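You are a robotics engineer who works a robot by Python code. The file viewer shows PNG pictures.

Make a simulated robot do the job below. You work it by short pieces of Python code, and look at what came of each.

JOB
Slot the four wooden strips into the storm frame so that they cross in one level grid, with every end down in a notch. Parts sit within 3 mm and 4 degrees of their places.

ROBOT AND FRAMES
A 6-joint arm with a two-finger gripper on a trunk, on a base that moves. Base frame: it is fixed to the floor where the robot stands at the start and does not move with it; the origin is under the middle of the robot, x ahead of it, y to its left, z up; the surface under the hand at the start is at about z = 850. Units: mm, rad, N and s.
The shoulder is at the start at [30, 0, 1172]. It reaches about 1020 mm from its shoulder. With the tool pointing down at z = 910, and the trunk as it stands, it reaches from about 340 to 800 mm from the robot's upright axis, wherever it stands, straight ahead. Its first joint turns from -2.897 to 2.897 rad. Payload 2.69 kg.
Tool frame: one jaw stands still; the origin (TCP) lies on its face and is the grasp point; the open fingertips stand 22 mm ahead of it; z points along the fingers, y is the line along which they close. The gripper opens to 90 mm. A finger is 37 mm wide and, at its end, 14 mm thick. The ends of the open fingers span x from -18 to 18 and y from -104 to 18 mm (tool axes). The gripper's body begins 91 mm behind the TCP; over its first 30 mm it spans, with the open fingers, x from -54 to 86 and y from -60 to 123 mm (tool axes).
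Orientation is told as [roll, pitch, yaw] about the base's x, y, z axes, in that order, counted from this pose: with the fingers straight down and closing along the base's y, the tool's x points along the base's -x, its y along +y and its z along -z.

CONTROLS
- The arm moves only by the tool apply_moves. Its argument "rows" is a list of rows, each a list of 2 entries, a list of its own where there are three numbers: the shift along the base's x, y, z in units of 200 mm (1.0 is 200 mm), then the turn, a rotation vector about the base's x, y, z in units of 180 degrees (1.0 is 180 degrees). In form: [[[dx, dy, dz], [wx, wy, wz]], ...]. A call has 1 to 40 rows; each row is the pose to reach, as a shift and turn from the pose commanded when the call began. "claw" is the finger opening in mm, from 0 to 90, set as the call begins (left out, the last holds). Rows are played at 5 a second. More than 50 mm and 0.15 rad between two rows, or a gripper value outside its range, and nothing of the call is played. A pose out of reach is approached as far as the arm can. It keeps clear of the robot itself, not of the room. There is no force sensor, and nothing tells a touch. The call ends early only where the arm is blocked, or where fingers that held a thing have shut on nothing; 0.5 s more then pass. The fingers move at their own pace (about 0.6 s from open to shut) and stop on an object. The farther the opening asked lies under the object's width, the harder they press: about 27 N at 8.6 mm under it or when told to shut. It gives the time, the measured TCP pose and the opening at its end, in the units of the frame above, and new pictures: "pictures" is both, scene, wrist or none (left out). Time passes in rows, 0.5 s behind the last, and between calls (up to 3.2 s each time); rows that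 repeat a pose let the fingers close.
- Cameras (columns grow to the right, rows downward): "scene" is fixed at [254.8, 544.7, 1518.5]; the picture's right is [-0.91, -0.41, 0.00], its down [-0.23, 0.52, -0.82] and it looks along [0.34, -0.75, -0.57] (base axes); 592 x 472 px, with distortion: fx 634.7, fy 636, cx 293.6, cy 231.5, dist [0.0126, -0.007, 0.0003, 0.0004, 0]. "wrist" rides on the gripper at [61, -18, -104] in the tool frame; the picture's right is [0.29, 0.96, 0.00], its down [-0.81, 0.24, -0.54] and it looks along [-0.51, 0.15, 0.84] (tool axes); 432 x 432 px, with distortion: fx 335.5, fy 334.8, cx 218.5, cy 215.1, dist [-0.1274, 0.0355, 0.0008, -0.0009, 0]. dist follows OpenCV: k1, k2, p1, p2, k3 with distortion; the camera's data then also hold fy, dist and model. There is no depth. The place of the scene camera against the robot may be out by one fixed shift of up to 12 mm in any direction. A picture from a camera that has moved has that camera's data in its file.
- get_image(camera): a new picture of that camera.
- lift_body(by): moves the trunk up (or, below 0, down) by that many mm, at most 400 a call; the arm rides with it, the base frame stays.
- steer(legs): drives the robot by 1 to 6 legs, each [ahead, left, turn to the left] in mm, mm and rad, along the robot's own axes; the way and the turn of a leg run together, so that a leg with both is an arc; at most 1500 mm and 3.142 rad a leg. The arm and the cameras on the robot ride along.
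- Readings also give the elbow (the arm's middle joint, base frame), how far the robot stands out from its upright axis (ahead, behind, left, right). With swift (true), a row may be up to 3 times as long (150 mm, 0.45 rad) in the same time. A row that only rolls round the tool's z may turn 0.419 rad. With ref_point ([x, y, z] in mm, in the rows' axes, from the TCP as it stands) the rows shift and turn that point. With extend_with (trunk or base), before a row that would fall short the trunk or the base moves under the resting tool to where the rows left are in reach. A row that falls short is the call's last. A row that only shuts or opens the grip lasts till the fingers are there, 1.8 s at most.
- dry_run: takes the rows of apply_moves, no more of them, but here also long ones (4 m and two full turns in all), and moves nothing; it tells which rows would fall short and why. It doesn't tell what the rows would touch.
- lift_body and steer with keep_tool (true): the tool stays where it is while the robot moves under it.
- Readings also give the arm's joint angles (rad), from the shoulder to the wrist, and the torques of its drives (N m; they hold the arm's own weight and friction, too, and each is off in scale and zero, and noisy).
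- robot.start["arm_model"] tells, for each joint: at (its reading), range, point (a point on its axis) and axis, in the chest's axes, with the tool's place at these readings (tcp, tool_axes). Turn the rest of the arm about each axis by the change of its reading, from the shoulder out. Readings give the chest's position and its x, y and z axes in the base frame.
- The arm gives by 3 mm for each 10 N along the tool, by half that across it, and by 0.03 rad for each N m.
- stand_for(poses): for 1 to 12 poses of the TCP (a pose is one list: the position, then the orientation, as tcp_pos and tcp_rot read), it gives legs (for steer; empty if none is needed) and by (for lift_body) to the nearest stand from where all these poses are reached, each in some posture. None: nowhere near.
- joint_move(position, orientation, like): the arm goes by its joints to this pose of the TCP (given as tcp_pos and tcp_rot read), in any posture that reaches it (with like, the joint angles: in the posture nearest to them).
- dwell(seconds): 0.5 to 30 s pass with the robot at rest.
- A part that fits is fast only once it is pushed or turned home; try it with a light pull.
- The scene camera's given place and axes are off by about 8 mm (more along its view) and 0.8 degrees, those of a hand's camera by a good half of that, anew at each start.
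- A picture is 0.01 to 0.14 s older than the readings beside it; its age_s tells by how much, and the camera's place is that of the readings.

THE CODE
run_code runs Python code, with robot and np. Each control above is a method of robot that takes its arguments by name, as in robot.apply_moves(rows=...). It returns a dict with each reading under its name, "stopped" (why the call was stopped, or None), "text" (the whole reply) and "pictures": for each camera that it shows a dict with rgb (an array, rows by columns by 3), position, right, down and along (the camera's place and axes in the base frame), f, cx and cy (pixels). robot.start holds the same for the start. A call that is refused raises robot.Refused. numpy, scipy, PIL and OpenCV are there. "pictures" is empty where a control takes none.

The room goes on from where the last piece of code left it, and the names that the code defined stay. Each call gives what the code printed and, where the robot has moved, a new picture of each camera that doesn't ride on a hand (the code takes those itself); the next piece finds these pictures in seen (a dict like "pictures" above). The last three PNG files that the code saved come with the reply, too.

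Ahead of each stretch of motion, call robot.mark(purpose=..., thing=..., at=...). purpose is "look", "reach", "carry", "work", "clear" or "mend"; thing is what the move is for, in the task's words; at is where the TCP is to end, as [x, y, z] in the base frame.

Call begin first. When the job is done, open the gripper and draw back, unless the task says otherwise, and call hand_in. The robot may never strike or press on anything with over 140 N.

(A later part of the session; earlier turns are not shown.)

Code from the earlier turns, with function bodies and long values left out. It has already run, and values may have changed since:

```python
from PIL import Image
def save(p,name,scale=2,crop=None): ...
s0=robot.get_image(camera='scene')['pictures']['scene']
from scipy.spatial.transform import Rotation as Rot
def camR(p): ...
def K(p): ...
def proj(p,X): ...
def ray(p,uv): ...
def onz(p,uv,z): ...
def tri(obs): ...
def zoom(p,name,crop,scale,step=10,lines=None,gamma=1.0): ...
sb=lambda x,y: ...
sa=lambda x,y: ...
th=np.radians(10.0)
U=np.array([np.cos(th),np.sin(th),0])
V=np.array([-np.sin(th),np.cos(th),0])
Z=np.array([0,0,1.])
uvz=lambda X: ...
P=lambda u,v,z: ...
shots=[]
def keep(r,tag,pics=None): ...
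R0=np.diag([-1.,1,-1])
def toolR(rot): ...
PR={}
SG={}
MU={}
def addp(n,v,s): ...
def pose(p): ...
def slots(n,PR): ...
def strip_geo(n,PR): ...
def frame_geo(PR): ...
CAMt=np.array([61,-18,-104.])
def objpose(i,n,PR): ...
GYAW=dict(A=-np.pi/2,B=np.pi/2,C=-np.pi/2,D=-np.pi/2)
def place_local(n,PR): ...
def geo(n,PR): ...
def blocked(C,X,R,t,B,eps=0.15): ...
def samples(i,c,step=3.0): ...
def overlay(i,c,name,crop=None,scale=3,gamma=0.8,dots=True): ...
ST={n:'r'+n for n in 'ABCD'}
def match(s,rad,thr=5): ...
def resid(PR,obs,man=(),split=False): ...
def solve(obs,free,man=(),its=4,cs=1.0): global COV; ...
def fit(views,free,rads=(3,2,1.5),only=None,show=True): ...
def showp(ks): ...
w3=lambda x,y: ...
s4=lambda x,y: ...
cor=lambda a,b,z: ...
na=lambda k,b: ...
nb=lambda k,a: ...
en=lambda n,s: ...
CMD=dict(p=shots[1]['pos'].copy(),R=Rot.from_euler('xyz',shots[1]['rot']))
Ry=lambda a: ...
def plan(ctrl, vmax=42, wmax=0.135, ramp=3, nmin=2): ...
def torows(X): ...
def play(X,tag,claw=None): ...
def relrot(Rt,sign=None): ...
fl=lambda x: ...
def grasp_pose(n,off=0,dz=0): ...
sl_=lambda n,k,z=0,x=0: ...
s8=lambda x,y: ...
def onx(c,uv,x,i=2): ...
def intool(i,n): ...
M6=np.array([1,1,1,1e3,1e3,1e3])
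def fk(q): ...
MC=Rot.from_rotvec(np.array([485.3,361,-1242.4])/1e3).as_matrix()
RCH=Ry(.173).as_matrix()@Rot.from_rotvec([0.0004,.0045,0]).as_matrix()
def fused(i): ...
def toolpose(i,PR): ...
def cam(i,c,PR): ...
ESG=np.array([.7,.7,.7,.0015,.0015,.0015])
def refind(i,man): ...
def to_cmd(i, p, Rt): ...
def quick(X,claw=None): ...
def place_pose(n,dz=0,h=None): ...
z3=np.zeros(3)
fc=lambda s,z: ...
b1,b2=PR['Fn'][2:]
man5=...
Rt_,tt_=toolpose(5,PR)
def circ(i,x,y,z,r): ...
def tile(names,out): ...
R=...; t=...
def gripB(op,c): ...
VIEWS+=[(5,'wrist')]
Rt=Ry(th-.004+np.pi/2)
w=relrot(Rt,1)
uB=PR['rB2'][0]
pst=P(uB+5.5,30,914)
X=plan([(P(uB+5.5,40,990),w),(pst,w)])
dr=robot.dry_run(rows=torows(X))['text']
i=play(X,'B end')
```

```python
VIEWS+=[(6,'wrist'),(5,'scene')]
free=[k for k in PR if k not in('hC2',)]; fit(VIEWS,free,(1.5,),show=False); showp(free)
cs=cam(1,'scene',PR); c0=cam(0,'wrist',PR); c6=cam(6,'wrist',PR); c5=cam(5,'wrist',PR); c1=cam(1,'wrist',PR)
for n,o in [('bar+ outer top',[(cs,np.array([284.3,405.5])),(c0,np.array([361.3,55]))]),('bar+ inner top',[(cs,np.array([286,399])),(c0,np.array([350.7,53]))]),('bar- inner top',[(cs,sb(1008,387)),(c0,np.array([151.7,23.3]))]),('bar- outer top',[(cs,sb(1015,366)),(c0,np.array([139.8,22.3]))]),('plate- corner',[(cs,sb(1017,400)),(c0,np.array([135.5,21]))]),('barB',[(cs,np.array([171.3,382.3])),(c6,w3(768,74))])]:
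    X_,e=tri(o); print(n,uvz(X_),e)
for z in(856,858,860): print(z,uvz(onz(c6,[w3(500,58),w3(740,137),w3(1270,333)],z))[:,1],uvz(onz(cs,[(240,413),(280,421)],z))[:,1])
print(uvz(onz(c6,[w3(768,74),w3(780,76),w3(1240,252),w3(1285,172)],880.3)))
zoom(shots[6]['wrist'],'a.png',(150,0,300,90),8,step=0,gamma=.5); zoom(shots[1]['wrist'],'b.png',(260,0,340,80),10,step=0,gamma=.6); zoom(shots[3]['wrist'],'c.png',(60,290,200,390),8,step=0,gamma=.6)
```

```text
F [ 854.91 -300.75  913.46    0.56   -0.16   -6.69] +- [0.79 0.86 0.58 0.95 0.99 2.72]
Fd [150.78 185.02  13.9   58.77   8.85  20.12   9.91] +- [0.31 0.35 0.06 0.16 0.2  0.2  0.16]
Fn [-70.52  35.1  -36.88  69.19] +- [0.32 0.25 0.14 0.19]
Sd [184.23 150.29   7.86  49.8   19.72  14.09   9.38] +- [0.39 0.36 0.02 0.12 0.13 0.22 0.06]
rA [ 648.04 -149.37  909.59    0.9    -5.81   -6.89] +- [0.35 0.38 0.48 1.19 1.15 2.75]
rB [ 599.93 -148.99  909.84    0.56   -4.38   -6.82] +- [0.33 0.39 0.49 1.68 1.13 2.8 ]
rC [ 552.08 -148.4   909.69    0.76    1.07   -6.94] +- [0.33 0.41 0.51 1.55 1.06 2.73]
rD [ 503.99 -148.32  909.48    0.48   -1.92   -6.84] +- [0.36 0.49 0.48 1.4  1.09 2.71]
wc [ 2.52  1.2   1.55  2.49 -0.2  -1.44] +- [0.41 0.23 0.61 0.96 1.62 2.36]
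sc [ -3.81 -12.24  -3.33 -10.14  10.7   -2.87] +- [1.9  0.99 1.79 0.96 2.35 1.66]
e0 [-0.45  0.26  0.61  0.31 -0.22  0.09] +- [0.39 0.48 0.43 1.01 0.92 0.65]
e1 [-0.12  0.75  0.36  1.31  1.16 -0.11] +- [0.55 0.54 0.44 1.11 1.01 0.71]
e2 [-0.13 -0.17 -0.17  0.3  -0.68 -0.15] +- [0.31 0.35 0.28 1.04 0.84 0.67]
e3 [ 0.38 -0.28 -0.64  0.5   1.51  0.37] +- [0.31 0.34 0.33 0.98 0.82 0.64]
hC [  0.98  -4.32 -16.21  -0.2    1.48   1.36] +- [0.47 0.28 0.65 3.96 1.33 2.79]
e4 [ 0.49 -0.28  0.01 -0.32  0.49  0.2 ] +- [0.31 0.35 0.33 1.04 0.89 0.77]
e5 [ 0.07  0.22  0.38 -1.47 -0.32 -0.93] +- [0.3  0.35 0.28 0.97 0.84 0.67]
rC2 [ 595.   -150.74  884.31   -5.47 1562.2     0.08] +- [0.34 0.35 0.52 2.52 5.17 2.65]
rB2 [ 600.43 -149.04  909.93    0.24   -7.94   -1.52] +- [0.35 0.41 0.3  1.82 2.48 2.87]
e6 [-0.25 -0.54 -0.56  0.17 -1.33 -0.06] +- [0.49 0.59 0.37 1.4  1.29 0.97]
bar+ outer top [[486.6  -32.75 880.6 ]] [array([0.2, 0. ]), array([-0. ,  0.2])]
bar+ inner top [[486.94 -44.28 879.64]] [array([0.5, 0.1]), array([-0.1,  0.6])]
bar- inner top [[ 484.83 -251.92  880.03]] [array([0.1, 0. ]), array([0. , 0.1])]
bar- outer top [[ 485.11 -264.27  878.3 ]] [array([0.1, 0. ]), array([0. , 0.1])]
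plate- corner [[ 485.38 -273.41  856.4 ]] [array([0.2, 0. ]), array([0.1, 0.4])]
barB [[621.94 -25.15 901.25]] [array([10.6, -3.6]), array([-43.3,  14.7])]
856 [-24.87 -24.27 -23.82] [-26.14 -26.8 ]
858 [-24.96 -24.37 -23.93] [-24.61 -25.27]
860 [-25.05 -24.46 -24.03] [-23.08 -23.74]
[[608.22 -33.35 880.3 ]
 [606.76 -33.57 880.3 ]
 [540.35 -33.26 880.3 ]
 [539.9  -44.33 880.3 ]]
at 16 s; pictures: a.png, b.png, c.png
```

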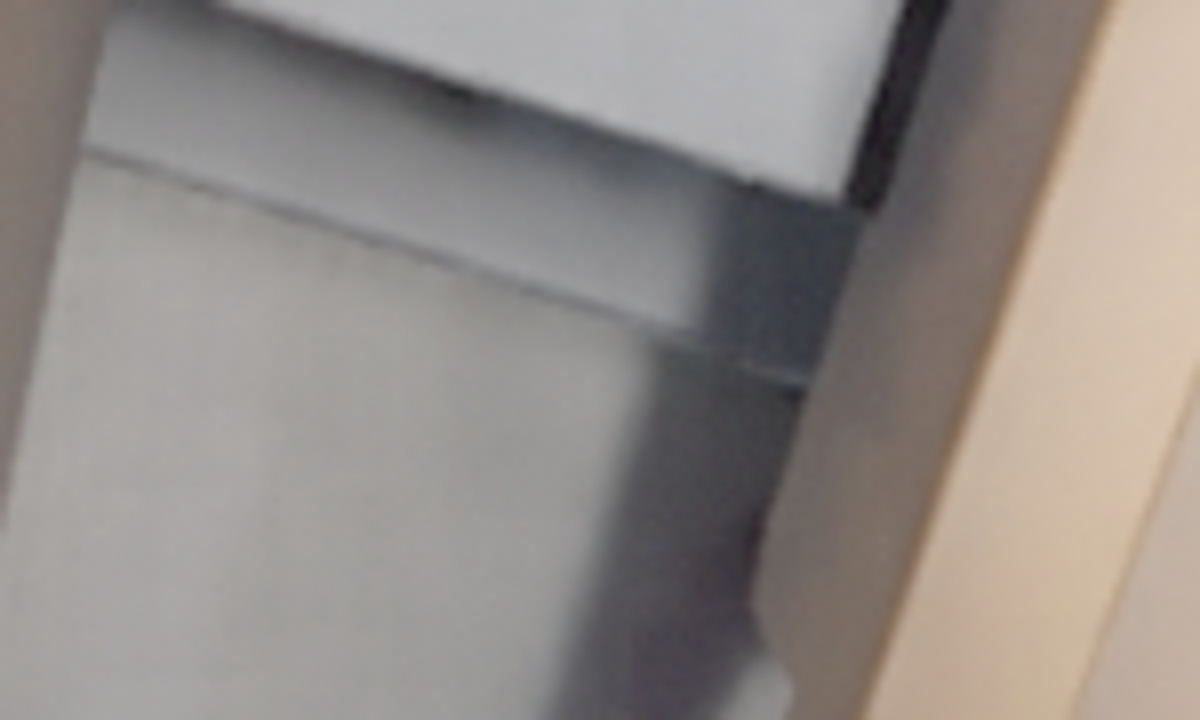

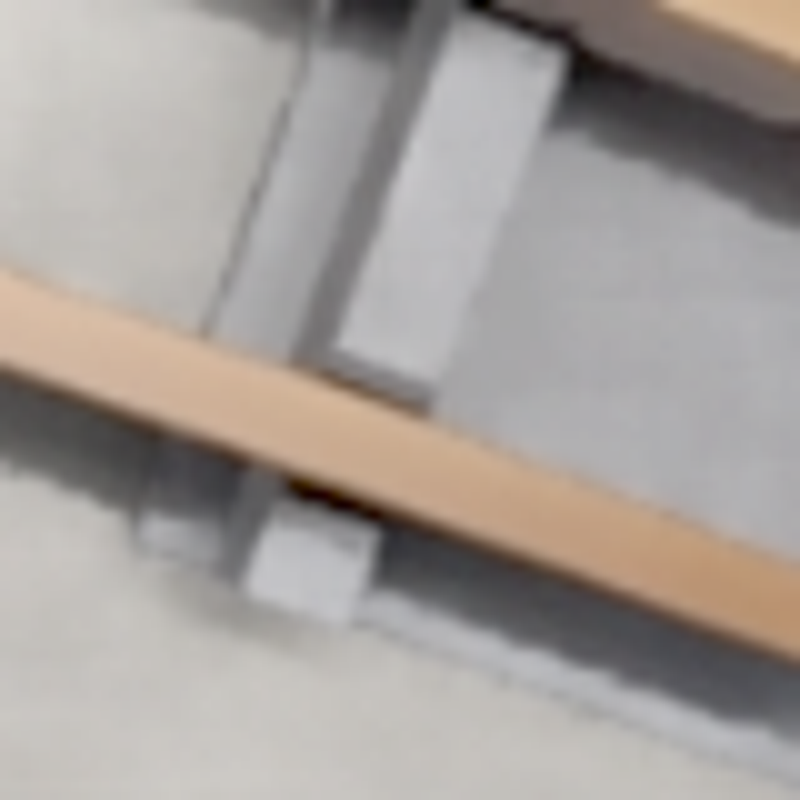

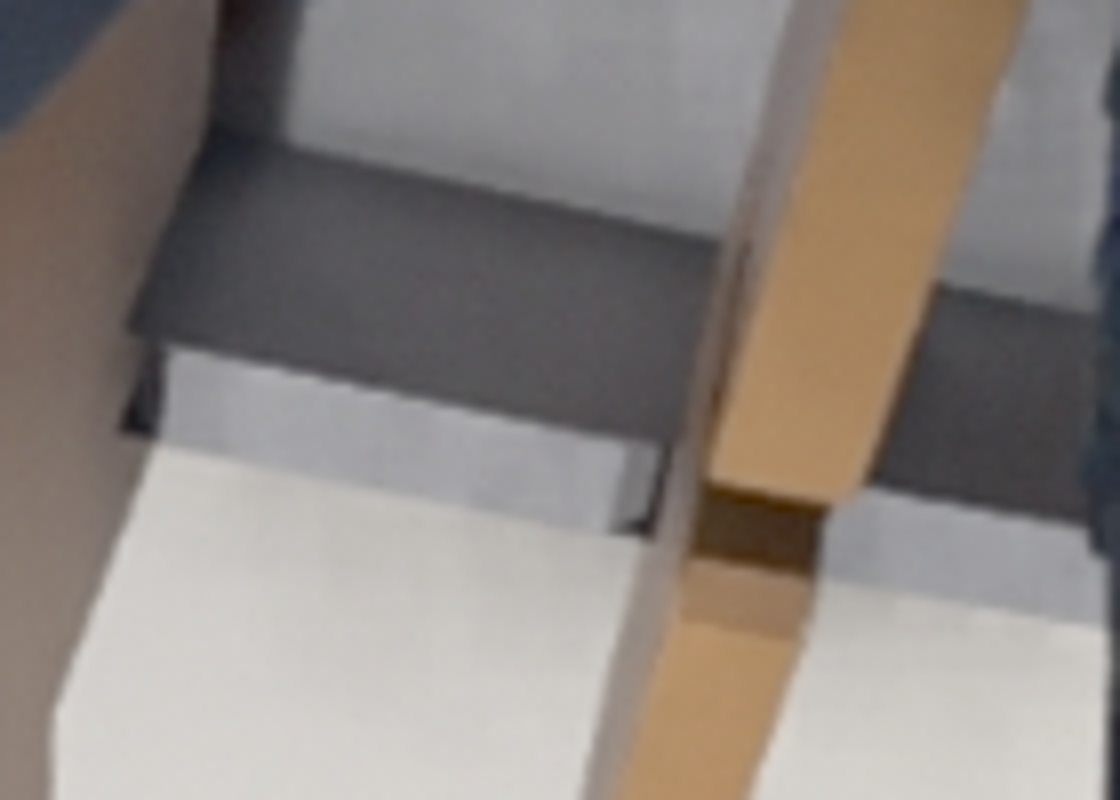

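```python
RACK=np.array([((-91,s*110-6.5,-54),(91,s*110+6.5,-29)) for s in(-1,1)],float)+np.array([-5.3,1.5,5.7])
robot.mark(purpose='mend',thing='short wooden strip beside the fallen strip',at=fl(P(605,-163,914)))
R6,t6=toolpose(6,PR); print(uvz(t6))
X=plan([(CMD['p']-V*59,z3)],vmax=12,ramp=2)
addp('rB3',PR['rB2']+np.array([0,-48,0,0,0,0]),np.array([2,8,2,.02,.04,.02])); ST['B']='rB3'
i=play(X,'B push1')
k='e%d'%i; SG[k]=ESG*3; fit([(i,'wrist')],[k],(5,3,2),only='FAD'); SG[k]=ESG; fit([(i,'wrist'),(i,'scene')],['rB3'],(6,4,2,1.5),only='B'); showp([k,'rB3']); print(intool(i,'B')*M6)
overlay(i,'wrist','a.png',scale=2.5)
```

```text
[[605.61  31.01 913.41]]
rows 7 end reading [607.07 -28.55 913.6 ] [0.003, 0.006, 1.738]
7 B push1 uvz [607.07 -28.55 913.6 ] rot [0.003, 0.006, 1.738] op 0.0 stop None tq [-0.17, -21.71, -0.3, -5.33, -0.04, 0.11, 0.0]
  cmd [606.23 -29.   914.  ] [   0.      0.   1741.33]
7w:A n128 0.14| 7w:D n60 0.23|
7w:B n133 0.13|
e7 [-2.23 -1.18  0.44  1.36 -6.32 -3.21] +- 
rB3 [ 599.63 -192.45  906.48  -25.29  -17.62   -3.17] +- [ 0.31  0.72  1.42 12.88  1.93  2.61]
[163.34   3.5    8.47 -19.62 -14.78   6.56]
at 18 s; pictures: scene, a.png
```

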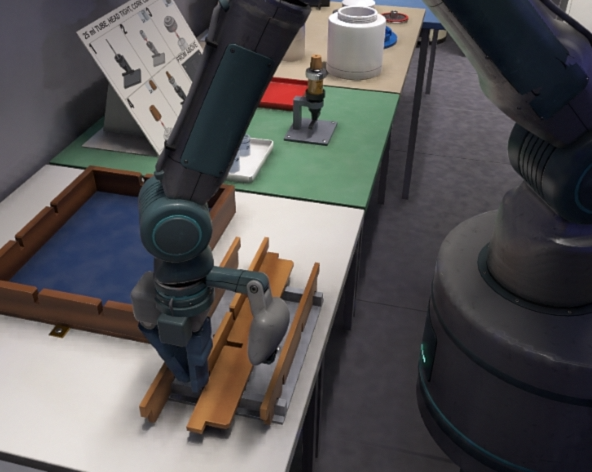

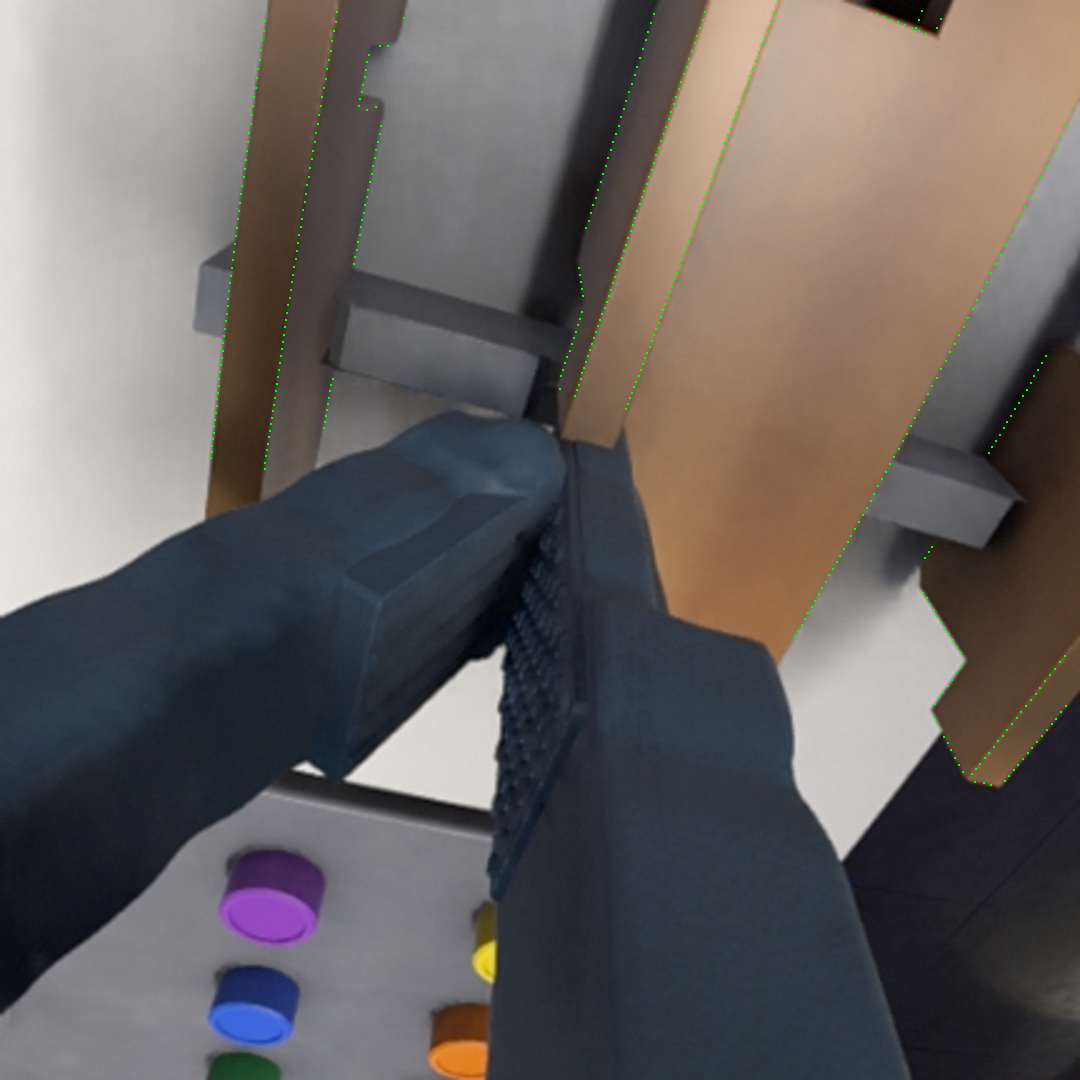

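```python
X1=plan([(P(605.6,-161,914),z3)],vmax=18,ramp=2)
sv=CMD['p'].copy(); CMD['p']=sv+X1[-1,:3]
X2=plan([(P(605.6,-150,916),z3),(P(543,-150.5,920),z3)],vmax=30,ramp=2)+X1[-1]; CMD['p']=sv
X=np.r_[X1,X2]; print(uvz(X[:,:3]+sv))
addp('rB4',[598.8,-327,908,0.02,0,-.006],np.array([3,8,3,.03,.05,.03])); ST['B']='rB4'
i=play(X,'over flat C')
refind(i,[]); fit([(i,'wrist'),(i,'scene')],['rB4'],(6,4,2,1.5),only='B'); showp(['e%d'%i,'rB4'])
overlay(i,'wrist','a.png',scale=2.5); overlay(i,'scene','b.png',(130,160,350,450),4)
```

```text
[[ 606.21  -33.13  914.  ]
 [ 606.15  -45.5   914.  ]
 [ 606.07  -62.    914.  ]
 [ 605.99  -78.5   914.  ]
 [ 605.91  -95.    914.  ]
 [ 605.83 -111.5   914.  ]
 [ 605.76 -128.    914.  ]
 [ 605.68 -144.5   914.  ]
 [ 605.62 -156.88  914.  ]
 [ 605.6  -161.    914.  ]
 [ 602.63 -156.75  914.97]
 [ 586.89 -152.41  916.78]
 [ 564.99 -150.74  918.52]
 [ 548.5  -150.48  919.64]
 [ 543.   -150.5   920.  ]]
rows 15 end reading [ 542.18 -150.64  917.9 ] [0.001, 0.002, 1.741]
8 over flat C uvz [ 542.18 -150.64  917.9 ] rot [0.001, 0.002, 1.741] op 0.0 stop None tq [-0.07, -17.84, -0.31, -4.13, 0.14, 0.13, -0.05]
  cmd [ 543.  -150.5  920. ] [   0.      0.   1741.33]
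8w:B n65 0.10| 8s:B n3 0.44|
e8 [ -1.31  -1.39  -2.46  11.25 -10.05   6.43] +- 
rB4 [ 598.9  -329.14  910.37   47.22  124.07    5.67] +- [ 0.96  0.22  2.2  15.65  5.17  7.88]
at 21 s; pictures: scene, a.png, b.png
```

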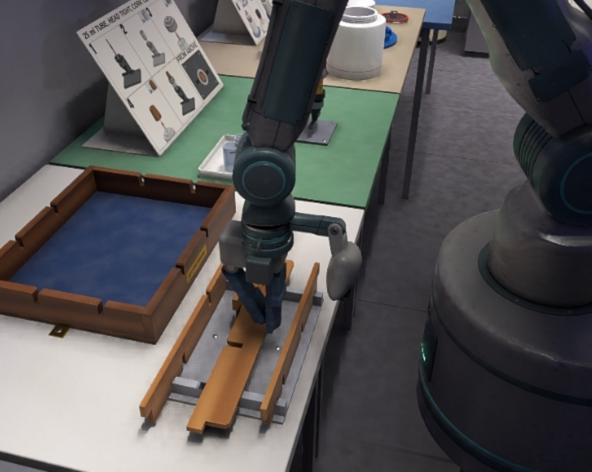

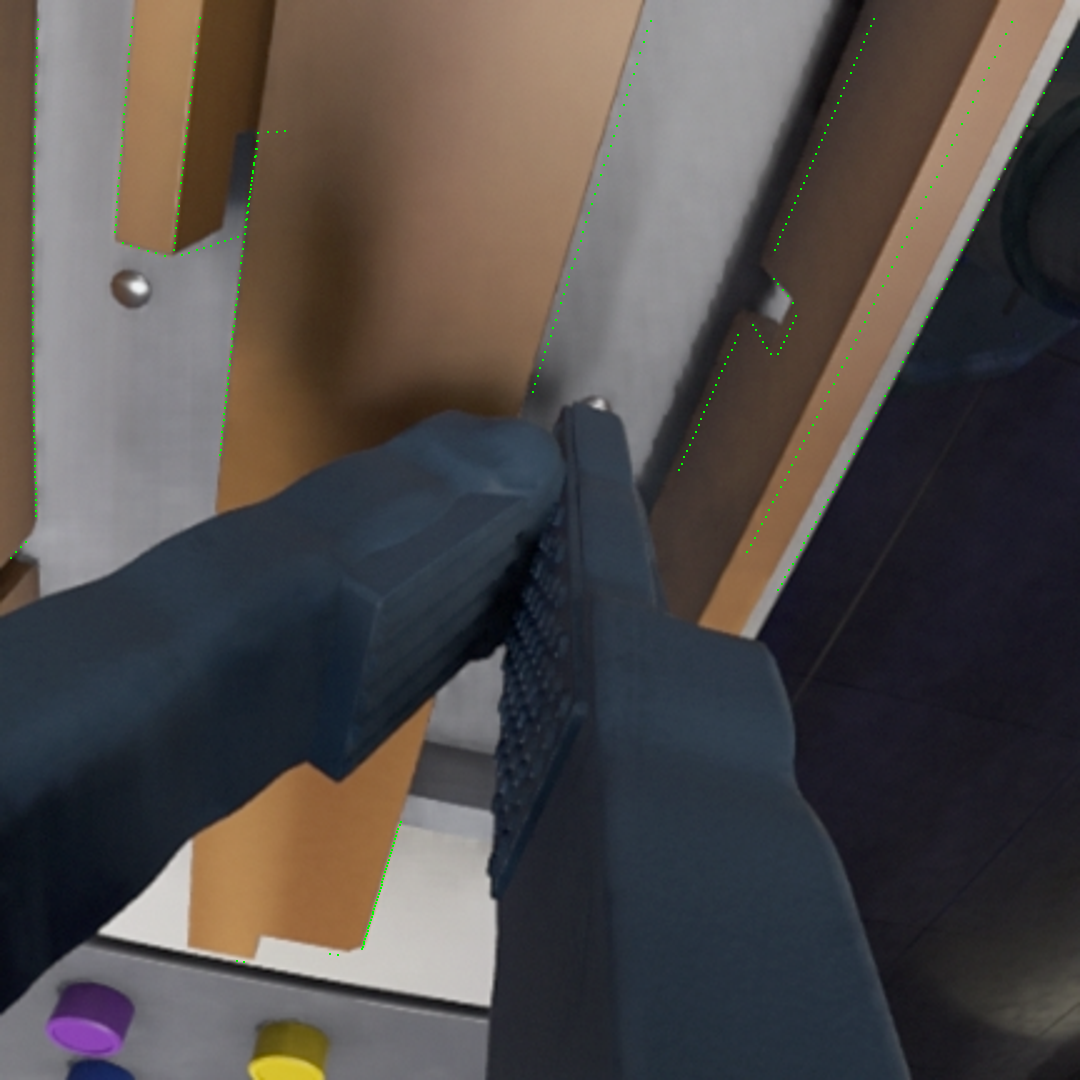

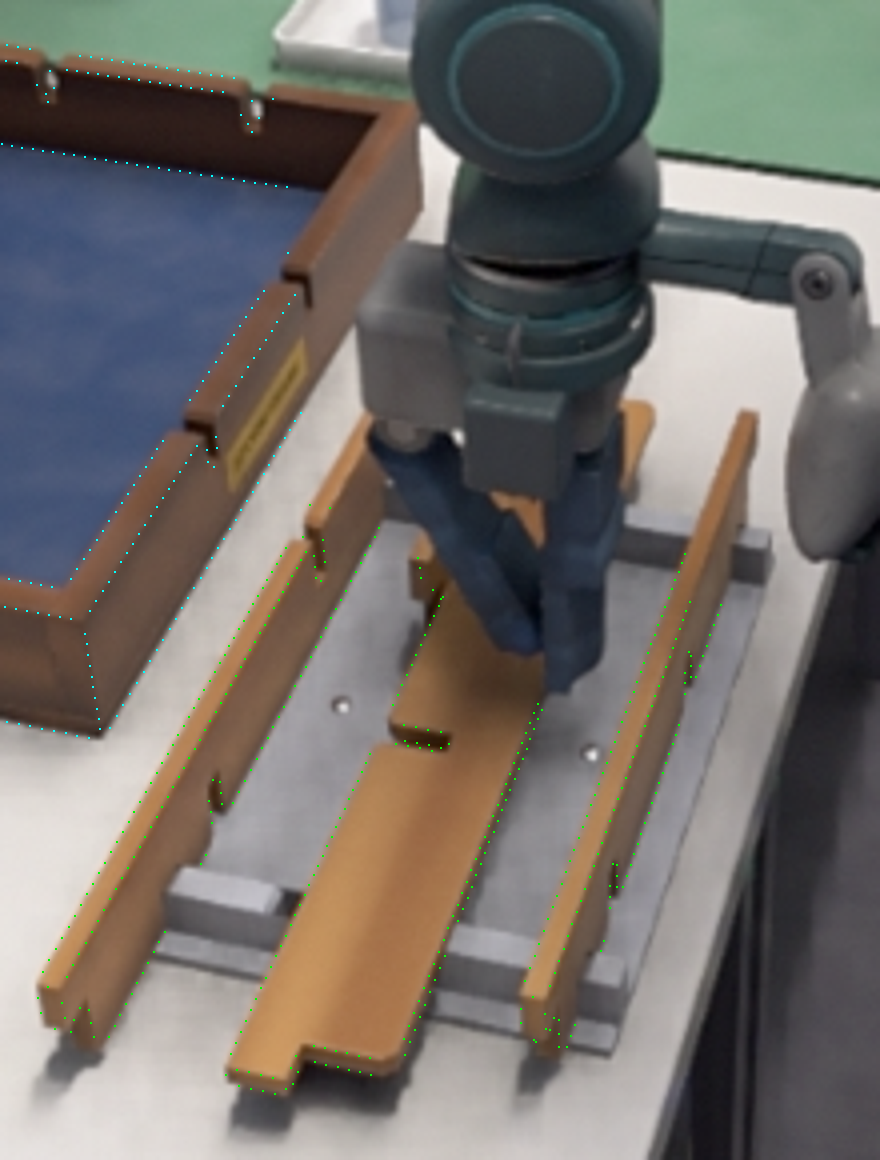

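```python
PR['e8'][:]=0; PR['rB4']=MU['rB4'].copy(); addp('rC3',PR['rC2'],np.array([3,5,.3,.002,.004,.01])); ST['C']='rC3'; shots[8]['st']=dict(ST)
SG['e8']=ESG*2; fit([(8,'wrist')],['e8'],(8,5,3,2,1.5),only='AD'); SG['e8']=ESG
fit([(8,'wrist'),(8,'scene')],['rC3','rB4'],(5,3,2,1.5),only='CB'); fit([(8,'wrist'),(8,'scene')],['rC3','rB4','e8'],(2,1.5)); showp(['e8','rC3','rB4'])
R,t=pose(PR['rC3']); Rt_,tt_=toolpose(8,PR); print((np.array([(0,0,0),(0,0,-49.8),(0,100,-49.8)])@R.T+t-tt_)@Rt_)
overlay(8,'wrist','a.png',scale=2.5)
```

```text
8w:A n61 0.10| 8w:D n67 0.03|
8w:B n15 0.18| 8w:C n100 0.24| 8s:B n6 0.23| 8s:C n118 0.46|
8w:A n60 0.14| 8w:B n15 0.17| 8w:D n67 0.10| 8w:C n101 0.22| 8s:F n403 0.09| 8s:A n135 0.05| 8s:B n6 0.22| 8s:D n108 0.07| 8s:C n118 0.37|
e8 [-0.29 -1.06 -1.9   0.94  0.45  2.13] +- [0.1  0.17 0.12 1.13 1.33 0.72]
rC3 [ 596.36 -152.03  882.61   -7.29 1557.09    0.74] +- [0.07 0.25 0.16 1.22 3.74 1.5 ]
rB4 [ 598.1  -327.43  908.     27.76   45.54   -8.02] +- [ 1.99  0.34  2.45 16.95 13.08 13.54]
[[  1.04 -54.26  33.71]
 [  1.49  -4.47  34.45]
 [-98.5   -3.56  34.88]]
at 21 s; pictures: a.png
```

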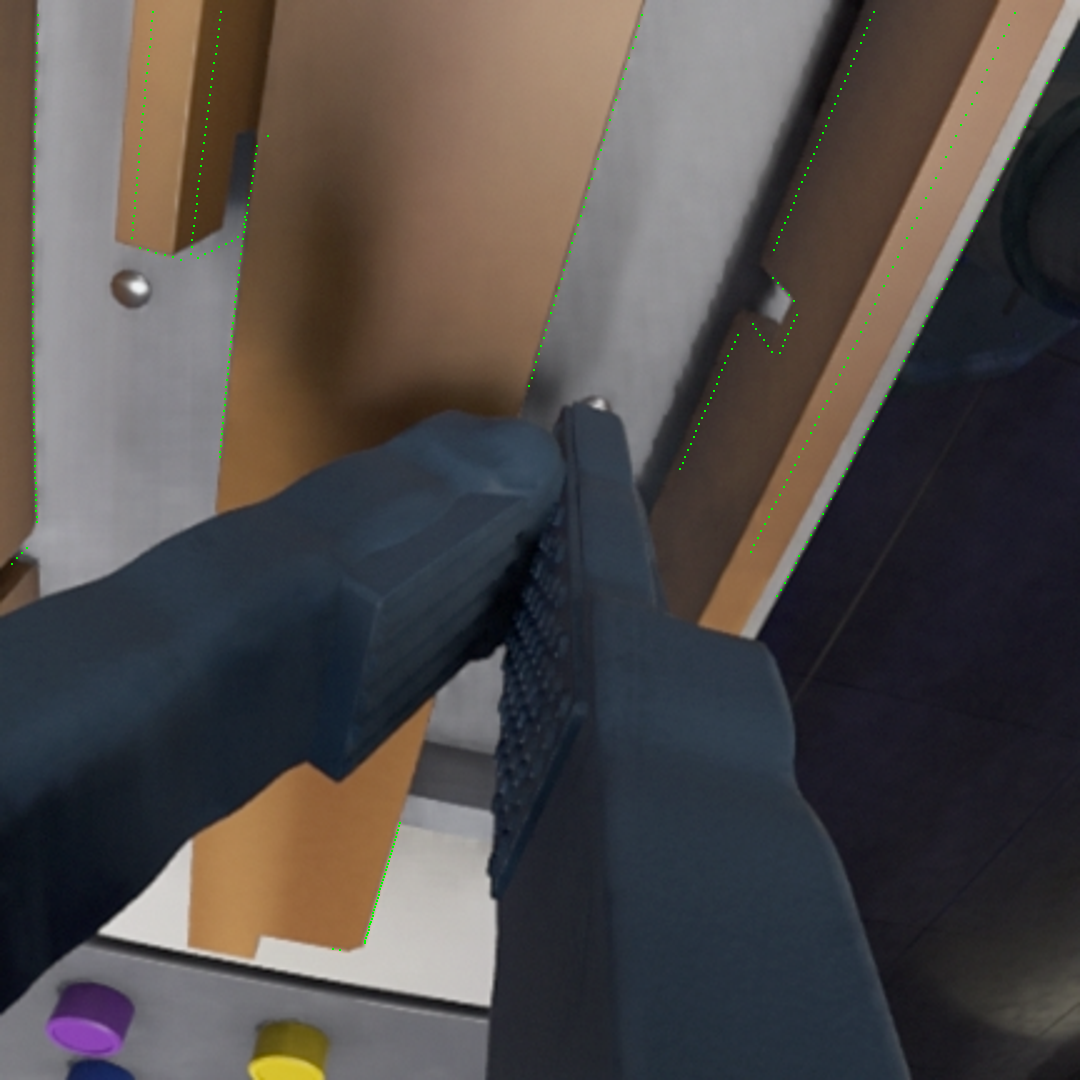

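```python
w25=lambda x,y:np.array([x/2.5-.5,y/2.5-.5])
PR['e8'][:]=0; PR['rB4']=MU['rB4'].copy(); PR['rC3']=MU['rC3'].copy()
sD=slots('D',PR)[0][0]; cst=lambda *a:(lambda P:a)
m8=[(8,'wrist','D',cst(3.9,sD-4.7,-24.9),w25(793,301)),(8,'wrist','D',cst(3.9,sD+4.7,-24.9),w25(783,325)),(8,'wrist','C',cst(-3.9,184.2,0),w25(188,945)),(8,'wrist','C',cst(-3.9,184.2,-19.8),w25(254,958)),
(8,'wrist','B',cst(3.9,150.3,0),w25(115,240)),(8,'wrist','B',cst(-3.9,150.3,0),w25(172,254)),(8,'wrist','B',cst(-3.9,150.3,-19.8),w25(222,229)),(8,'scene','B',cst(3.9,150.3,0),np.array([130+408/4-.5,160+558/4-.5]))]
solve([],['e8','rB4','rC3'],m8,its=8,cs=100); showp(['e8','rC3','rB4'])
fit([(8,'wrist'),(8,'scene')],['rC3','rB4','e8'],(4,3,2,1.5)); showp(['e8','rC3','rB4'])
R,t=pose(PR['rC3']); Rt_,tt_=toolpose(8,PR); print((np.array([(0,0,0),(0,0,-49.8),(0,100,-49.8)])@R.T+t-tt_)@Rt_, uvz(tt_), uvz(fused(8)[1]))
overlay(8,'wrist','a.png',scale=2.5)
for i in (1,2,3,4,5,6,8):
    R,t=toolpose(i,PR); Rf,tf=fk(shots[i]['q']); print(i,'chest',t-RCH@tf,'rot-fk',Rot.from_matrix(R@(RCH@Rf).T).as_rotvec()*1e3,'-cmd',uvz(t-shots[i]['cmd'][0]) if i>1 else '',(Rot.from_matrix(R@R0)*shots[i]['cmd'][1].inv()).as_rotvec()*1e3 if i>1 else '')
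```

```text
e8 [-0.97  1.19  1.14  0.01  0.28 -0.38] +- [0.29 0.22 0.57 1.48 1.49 1.48]
rC3 [ 596.27 -149.46  884.32   -5.36 1562.35   -1.18] +- [1.04 2.18 0.3  1.98 3.98 8.74]
rB4 [ 599.68 -325.22  908.04   42.9    -8.1   -12.9 ] +- [ 2.31  0.39  1.83 11.99 15.66 15.56]
8w:A n61 0.10| 8w:B n71 0.09| 8w:D n155 0.13| 8w:C n122 0.11| 8s:F n404 0.09| 8s:A n135 0.05| 8s:B n10 0.16| 8s:D n109 0.07| 8s:C n112 0.13|
e8 [-1.64 -0.65  0.49  0.72  0.62  1.34] +- [0.09 0.18 0.12 1.06 1.16 0.59]
rC3 [ 595.11 -150.64  884.11   -4.67 1561.66    1.45] +- [0.05 0.24 0.14 1.1  3.68 1.29]
rB4 [ 599.43 -326.42  909.65   23.27   -0.44   -9.86] +- [ 0.71  0.23  1.49 10.6   6.47  5.05]
[[  0.23 -54.28  34.59]
 [  0.66  -4.48  35.11]
 [-99.34  -3.62  35.31]] [[ 540.88 -150.15  918.77]] [[ 542.61 -149.8   918.28]]
1 chest [ 196.56 -209.23 1170.85] rot-fk [1.94 1.46 0.36] -cmd  
2 chest [ 195.73 -208.41 1170.32] rot-fk [-0.17 -0.02 -0.49] -cmd [[-0.66  1.13  1.36]] [-3.68  1.62  5.76]
3 chest [ 195.92 -207.77 1170.34] rot-fk [-0.02  1.16  2.05] -cmd [[-0.41  2.05  0.07]] [-6.    1.35  4.37]
4 chest [ 195.84 -207.94 1170.22] rot-fk [-0.69  2.29  1.66] -cmd [[ 0.19  1.51 -0.17]] [-1.48  6.31 -4.02]
5 chest [ 195.69 -207.64 1170.15] rot-fk [-2.34  0.69 -0.62] -cmd [[-203.65  138.98   34.89]] [   -8.04    10.46 -2879.96]
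6 chest [ 194.64 -207.55 1169.69] rot-fk [-1.04 -0.9  -0.12] -cmd [[-0.62  1.01 -0.59]] [-6.8   0.15 -1.71]
8 chest [ 195.09 -208.54 1170.59] rot-fk [-0.29  0.36  2.71] -cmd [[-2.12  0.35 -1.23]] [-0.35  1.32 -0.75]
at 21 s; pictures: a.png
```

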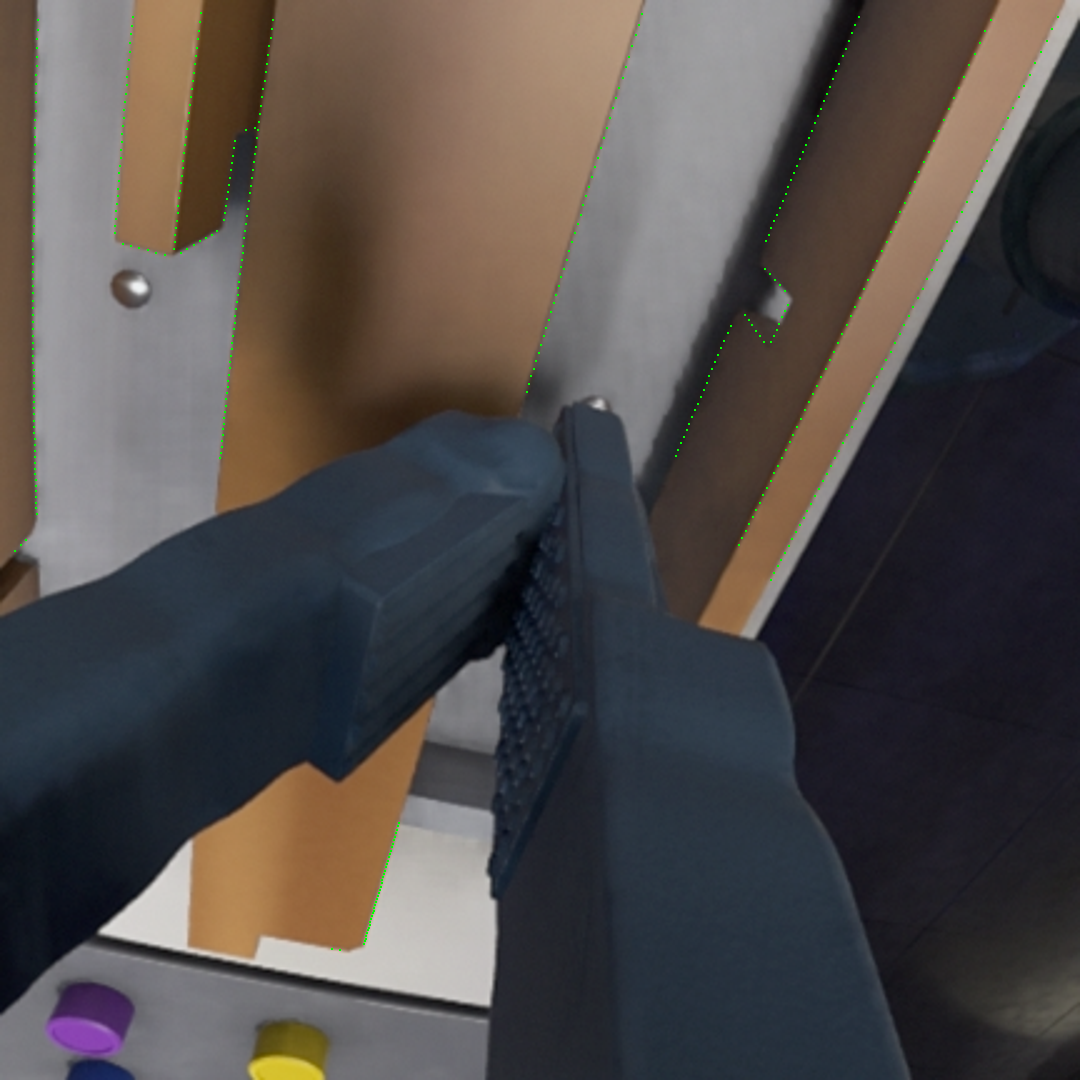

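```python
CHEST=np.array([195.5,-208.0,1170.25]); RB=Rot.from_rotvec([-.0006,.0006,.001]).as_matrix()
def fused(i):
    sh=shots[i]
    if 'fu' not in sh:
        Rf,tf=fk(sh['q'])
        R=Rot.from_matrix([toolR(sh['rot']),camR(sh['wrist']).T@MC,RB@RCH@Rf]).mean(weights=[1,1,3]).as_matrix()
        sh['fu']=(R,.15*(sh['pos']+sh['wrist']['position']-R@CAMt)+.7*(CHEST+RCH@tf))
    return sh['fu']
VIEWS+=[(8,'wrist')]
robot.mark(purpose='mend',thing='fallen long wooden strip',at=fl(P(542,-150.3,882)))
X=plan([(CMD['p']+U*1-Z*36.8,z3)],vmax=14,ramp=3); print(X[:,2])
quick(X,claw=62)
addp('rC4',PR['rC3']-np.array([3.5,0,0,0,0,0]),np.array([3,5,3,.01,.05,.02])); ST['C']='rC4'
i=play(np.zeros((2,6)),'grip flat C',claw=0)
fit([(i,'wrist')],['e%d'%i],(5,3,2),only='ABD'); fit([(i,'wrist'),(i,'scene')],['rC4'],(6,4,2,1.5),only='C'); showp(['e%d'%i,'rC4'])
R,t=pose(PR['rC4']); Rt_,tt_=toolpose(i,PR); print((np.array([(0,0,0),(0,0,-49.8),(0,100,-49.8)])@R.T+t-tt_)@Rt_, uvz(tt_))
overlay(i,'wrist','a.png',scale=2.5)
```

```text
[ -2.04  -8.18 -18.4  -28.62 -34.76 -36.8 ]
rows 2 end reading [ 543.3  -150.02  885.8 ] [0.002, 0.002, 1.739]
9 grip flat C uvz [ 543.3  -150.02  885.8 ] rot [0.002, 0.002, 1.739] op 48.1 stop None tq [-0.04, -18.86, -0.28, -3.12, -0.23, 0.02, 0.16]
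  cmd [ 544.  -150.5  883.2] [   0.      0.   1741.33]
9w:B n68 0.23| 9w:D n153 0.10|
9w:C n259 0.12| 9s:C n100 0.12|
e9 [-0.37 -0.3  -0.14  0.11 -0.93  1.74] +- 
rC4 [ 592.57 -151.03  883.72   -1.01 1566.93    0.25] +- [0.02 0.09 0.14 0.66 7.4  0.7 ]
[[ -0.23 -49.97   0.27]
 [  0.06  -0.17   0.49]
 [-99.94   0.4    0.28]] [[ 542.6  -151.01  884.02]]
at 24 s; pictures: scene, a.png
```

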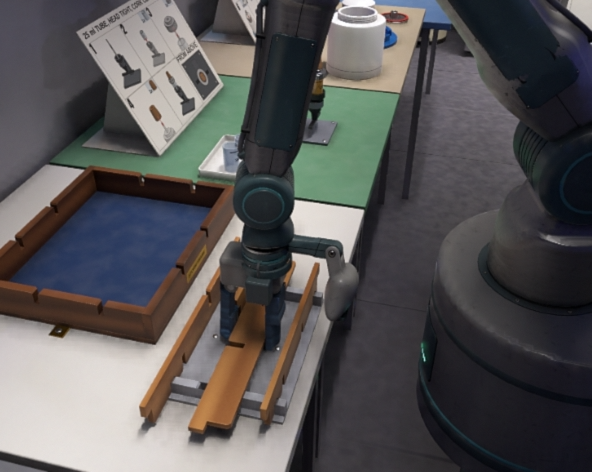

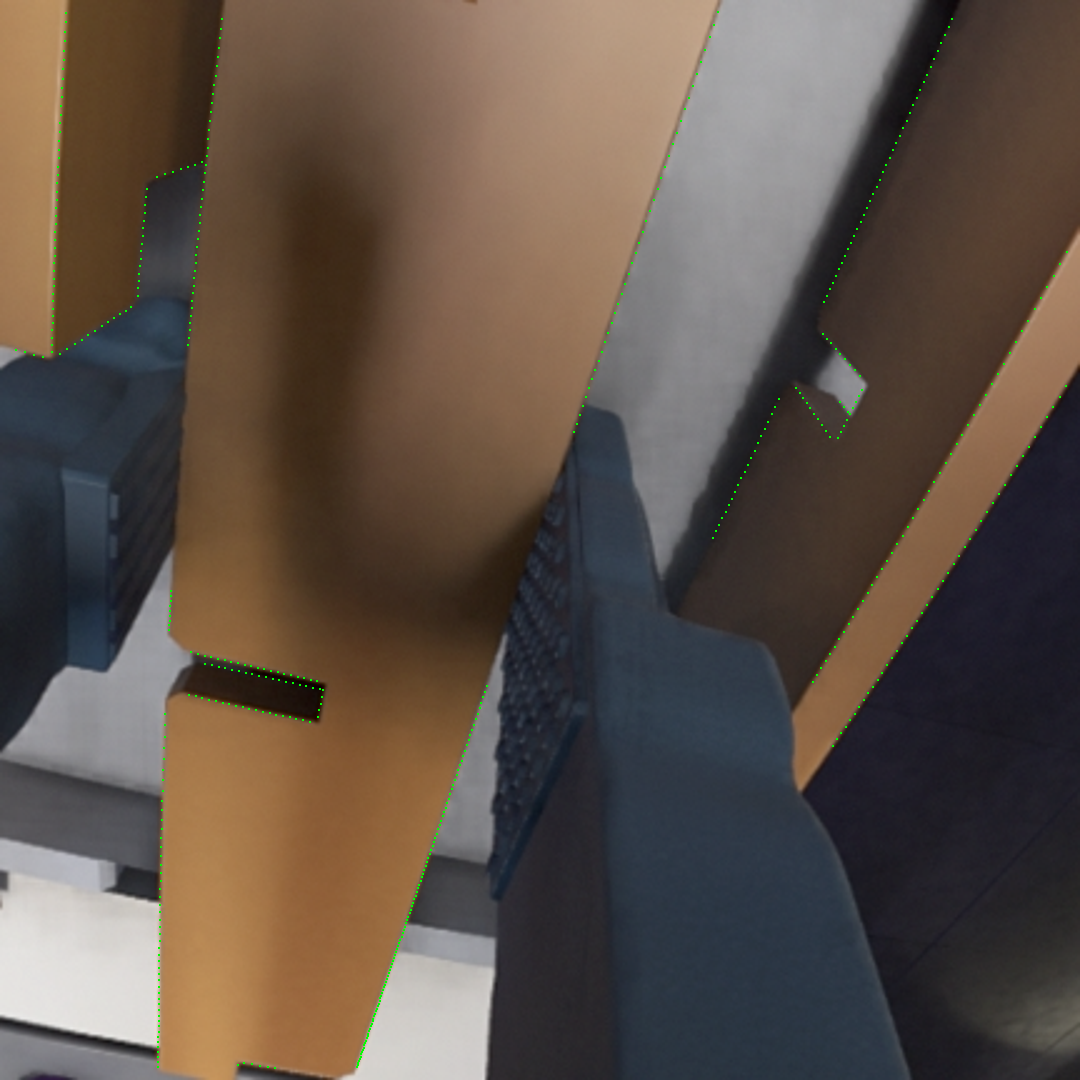

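```python
GYAW['C']=np.pi/2
h=intool(9,'C'); print(h*M6); addp('hC3',h,np.array([3,3,3,.03,.05,.02])); ST['C']='hC3'
robot.mark(purpose='mend',thing='fallen long wooden strip',at=fl(P(852,-166,918)))
X=plan([(CMD['p']+Z*46-U*2,z3)],vmax=14,ramp=3)
i=play(X,'flat C lifted')
fit([(i,'wrist')],['e%d'%i],(5,3,2),only='FABD'); fit([(i,'wrist'),(i,'scene')],['hC3'],(4,2,1.5),only='C'); showp(['e%d'%i,'hC3'])
overlay(i,'wrist','a.png',scale=2)
```

```text
[  -0.23  -49.97    0.27   -2.81 1566.3     6.21]
rows 7 end reading [ 539.25 -150.53  929.1 ] [0.002, 0.001, 1.741]
10 flat C lifted uvz [ 539.25 -150.53  929.1 ] rot [0.002, 0.001, 1.741] op 48.1 stop None tq [-0.01, -18.01, -0.31, -3.99, 0.0, -0.07, -0.01]
  cmd [ 542.  -150.5  929.2] [   0.      0.   1741.33]
10w:A n41 0.11| 10w:B n51 0.22| 10w:D n158 0.10|
10w:C n262 0.10| 10s:C n101 0.11|
e10 [-0.46 -0.11  0.43  0.73 -0.08  0.68] +- 
hC3 [  -0.19  -50.04    0.24   -4.92 1573.28    3.98] +- [0.08 0.02 0.13 0.69 6.85 0.74]
at 26 s; pictures: scene, a.png
```

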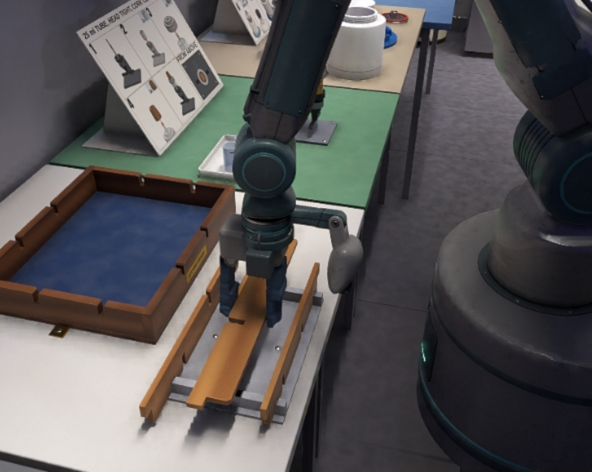

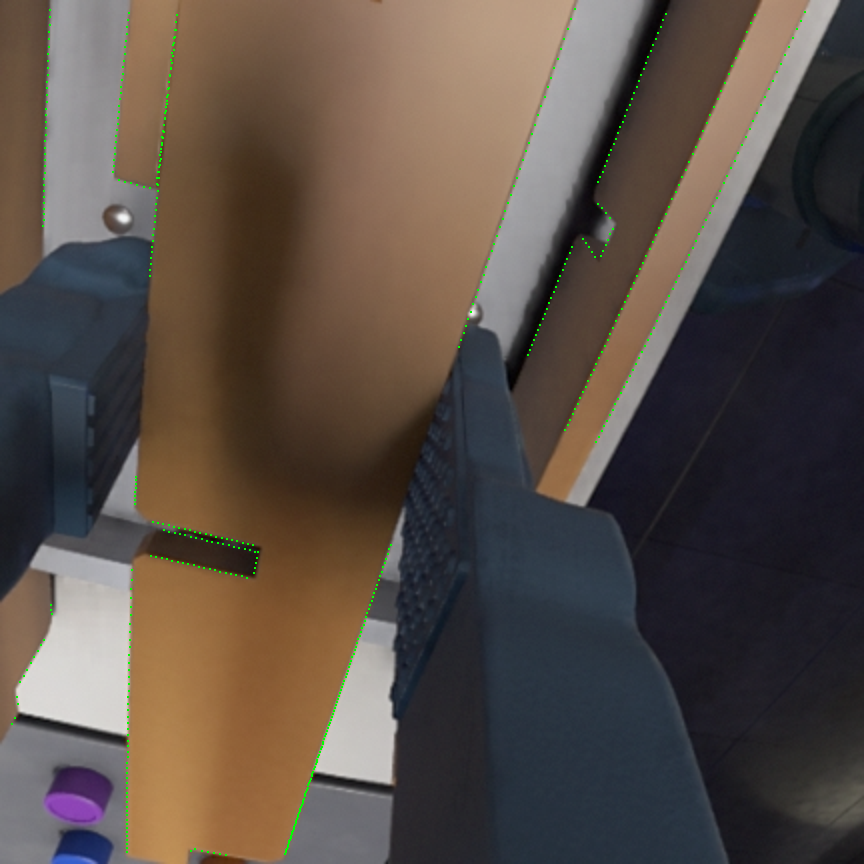

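```python
VIEWS+=[(9,'wrist'),(10,'wrist'),(10,'scene')]
yF=th+PR['F'][5]
Rt=Ry(yF-.004); w=relrot(Rt); pb=P(856,-168,917.7); p0=CMD['p'].copy()
X=plan([(p0+Z*22,z3),(p0+Z*30+(pb-p0)*np.array([.1,.1,0]),w*.1),(pb+Z*42-(pb-p0)*np.array([.05,.05,0]),w*.97),(pb+Z*30,w),(pb,w)],vmax=30,wmax=.11,ramp=4)
print(np.c_[uvz(X[:,:3]+p0),X[:,5]])
dr=robot.dry_run(rows=torows(X))['text']; print(len(X),dr); assert dr.startswith('every')
Uf=Ry(yF).apply([1,0,0]); Vf=Ry(yF).apply([0,1,0])
Rs=Rot.from_rotvec(Uf*np.radians(70))*Ry(yF)
dr=robot.dry_run(rows=torows(np.array([X[-1],np.r_[P(856,-240,960)-p0,relrot(Rs)],np.r_[P(856,-188,929)-p0,relrot(Rs)]])))['text']; print(dr); assert dr.startswith('every')
addp('hC4',PR['hC3'],np.array([3,3,3,.03,.05,.02])); ST['C']='hC4'
i=play(X,'C on rim')
fit([(i,'wrist')],['e%d'%i],(5,3,2),only='F'); fit([(i,'wrist'),(i,'scene')],['hC4'],(4,2,1.5),only='C'); showp(['e%d'%i,'hC4'])
R,t=objpose(i,'C',PR); print(uvz(np.array([(3.93,s,z) for s in(-144,144) for z in(0,-49.8)])@R.T+t))
overlay(i,'wrist','a.png',scale=2)
```

```text
[[ 542.12 -150.51  932.91   -0.  ]
 [ 544.44 -150.64  943.75   -0.01]
 [ 556.52 -151.31  954.87   -0.07]
 [ 575.25 -152.35  957.12   -0.17]
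 [ 596.51 -153.54  958.07   -0.28]
 [ 617.74 -154.72  958.63   -0.39]
 [ 638.94 -155.9   958.98   -0.49]
 [ 660.14 -157.08  959.22   -0.6 ]
 [ 681.33 -158.26  959.36   -0.71]
 [ 702.51 -159.45  959.44   -0.82]
 [ 723.7  -160.63  959.46   -0.93]
 [ 744.94 -161.81  959.38   -1.04]
 [ 766.25 -163.    959.18   -1.15]
 [ 787.65 -164.19  958.8    -1.26]
 [ 809.21 -165.39  958.12   -1.37]
 [ 831.12 -166.61  956.83   -1.48]
 [ 850.93 -167.72  950.41   -1.56]
 [ 855.39 -167.97  932.53   -1.58]
 [ 855.97 -168.    921.41   -1.58]
 [ 856.   -168.    917.7    -1.58]]
20 every row is in reach
every row is in reach
rows 20 end reading [ 854.31 -169.12  917.7 ] [-0.005, 0.002, 0.17]
11 C on rim uvz [ 854.31 -169.12  917.7 ] rot [-0.005, 0.002, 0.17] op 48.1 stop None tq [0.11, -29.63, -0.12, -8.39, 0.2, 0.11, -0.08]
  cmd [ 856.  -168.   917.7] [  0.     0.   163.84]
11w:F n279 0.11|
11w:C n262 0.13| 11s:C n95 0.32|
e11 [ 1.21  0.61 -1.02  0.77  0.39  0.29] +- 
hC4 [  -0.05  -50.1     0.43   -2.84 1576.99    6.58] +- [0.11 0.02 0.12 0.58 5.24 0.65]
[[ 710.67 -218.54  913.43]
 [ 710.63 -168.74  913.63]
 [ 998.67 -218.29  913.75]
 [ 998.63 -168.49  913.95]]
at 30 s; pictures: scene, a.png
```

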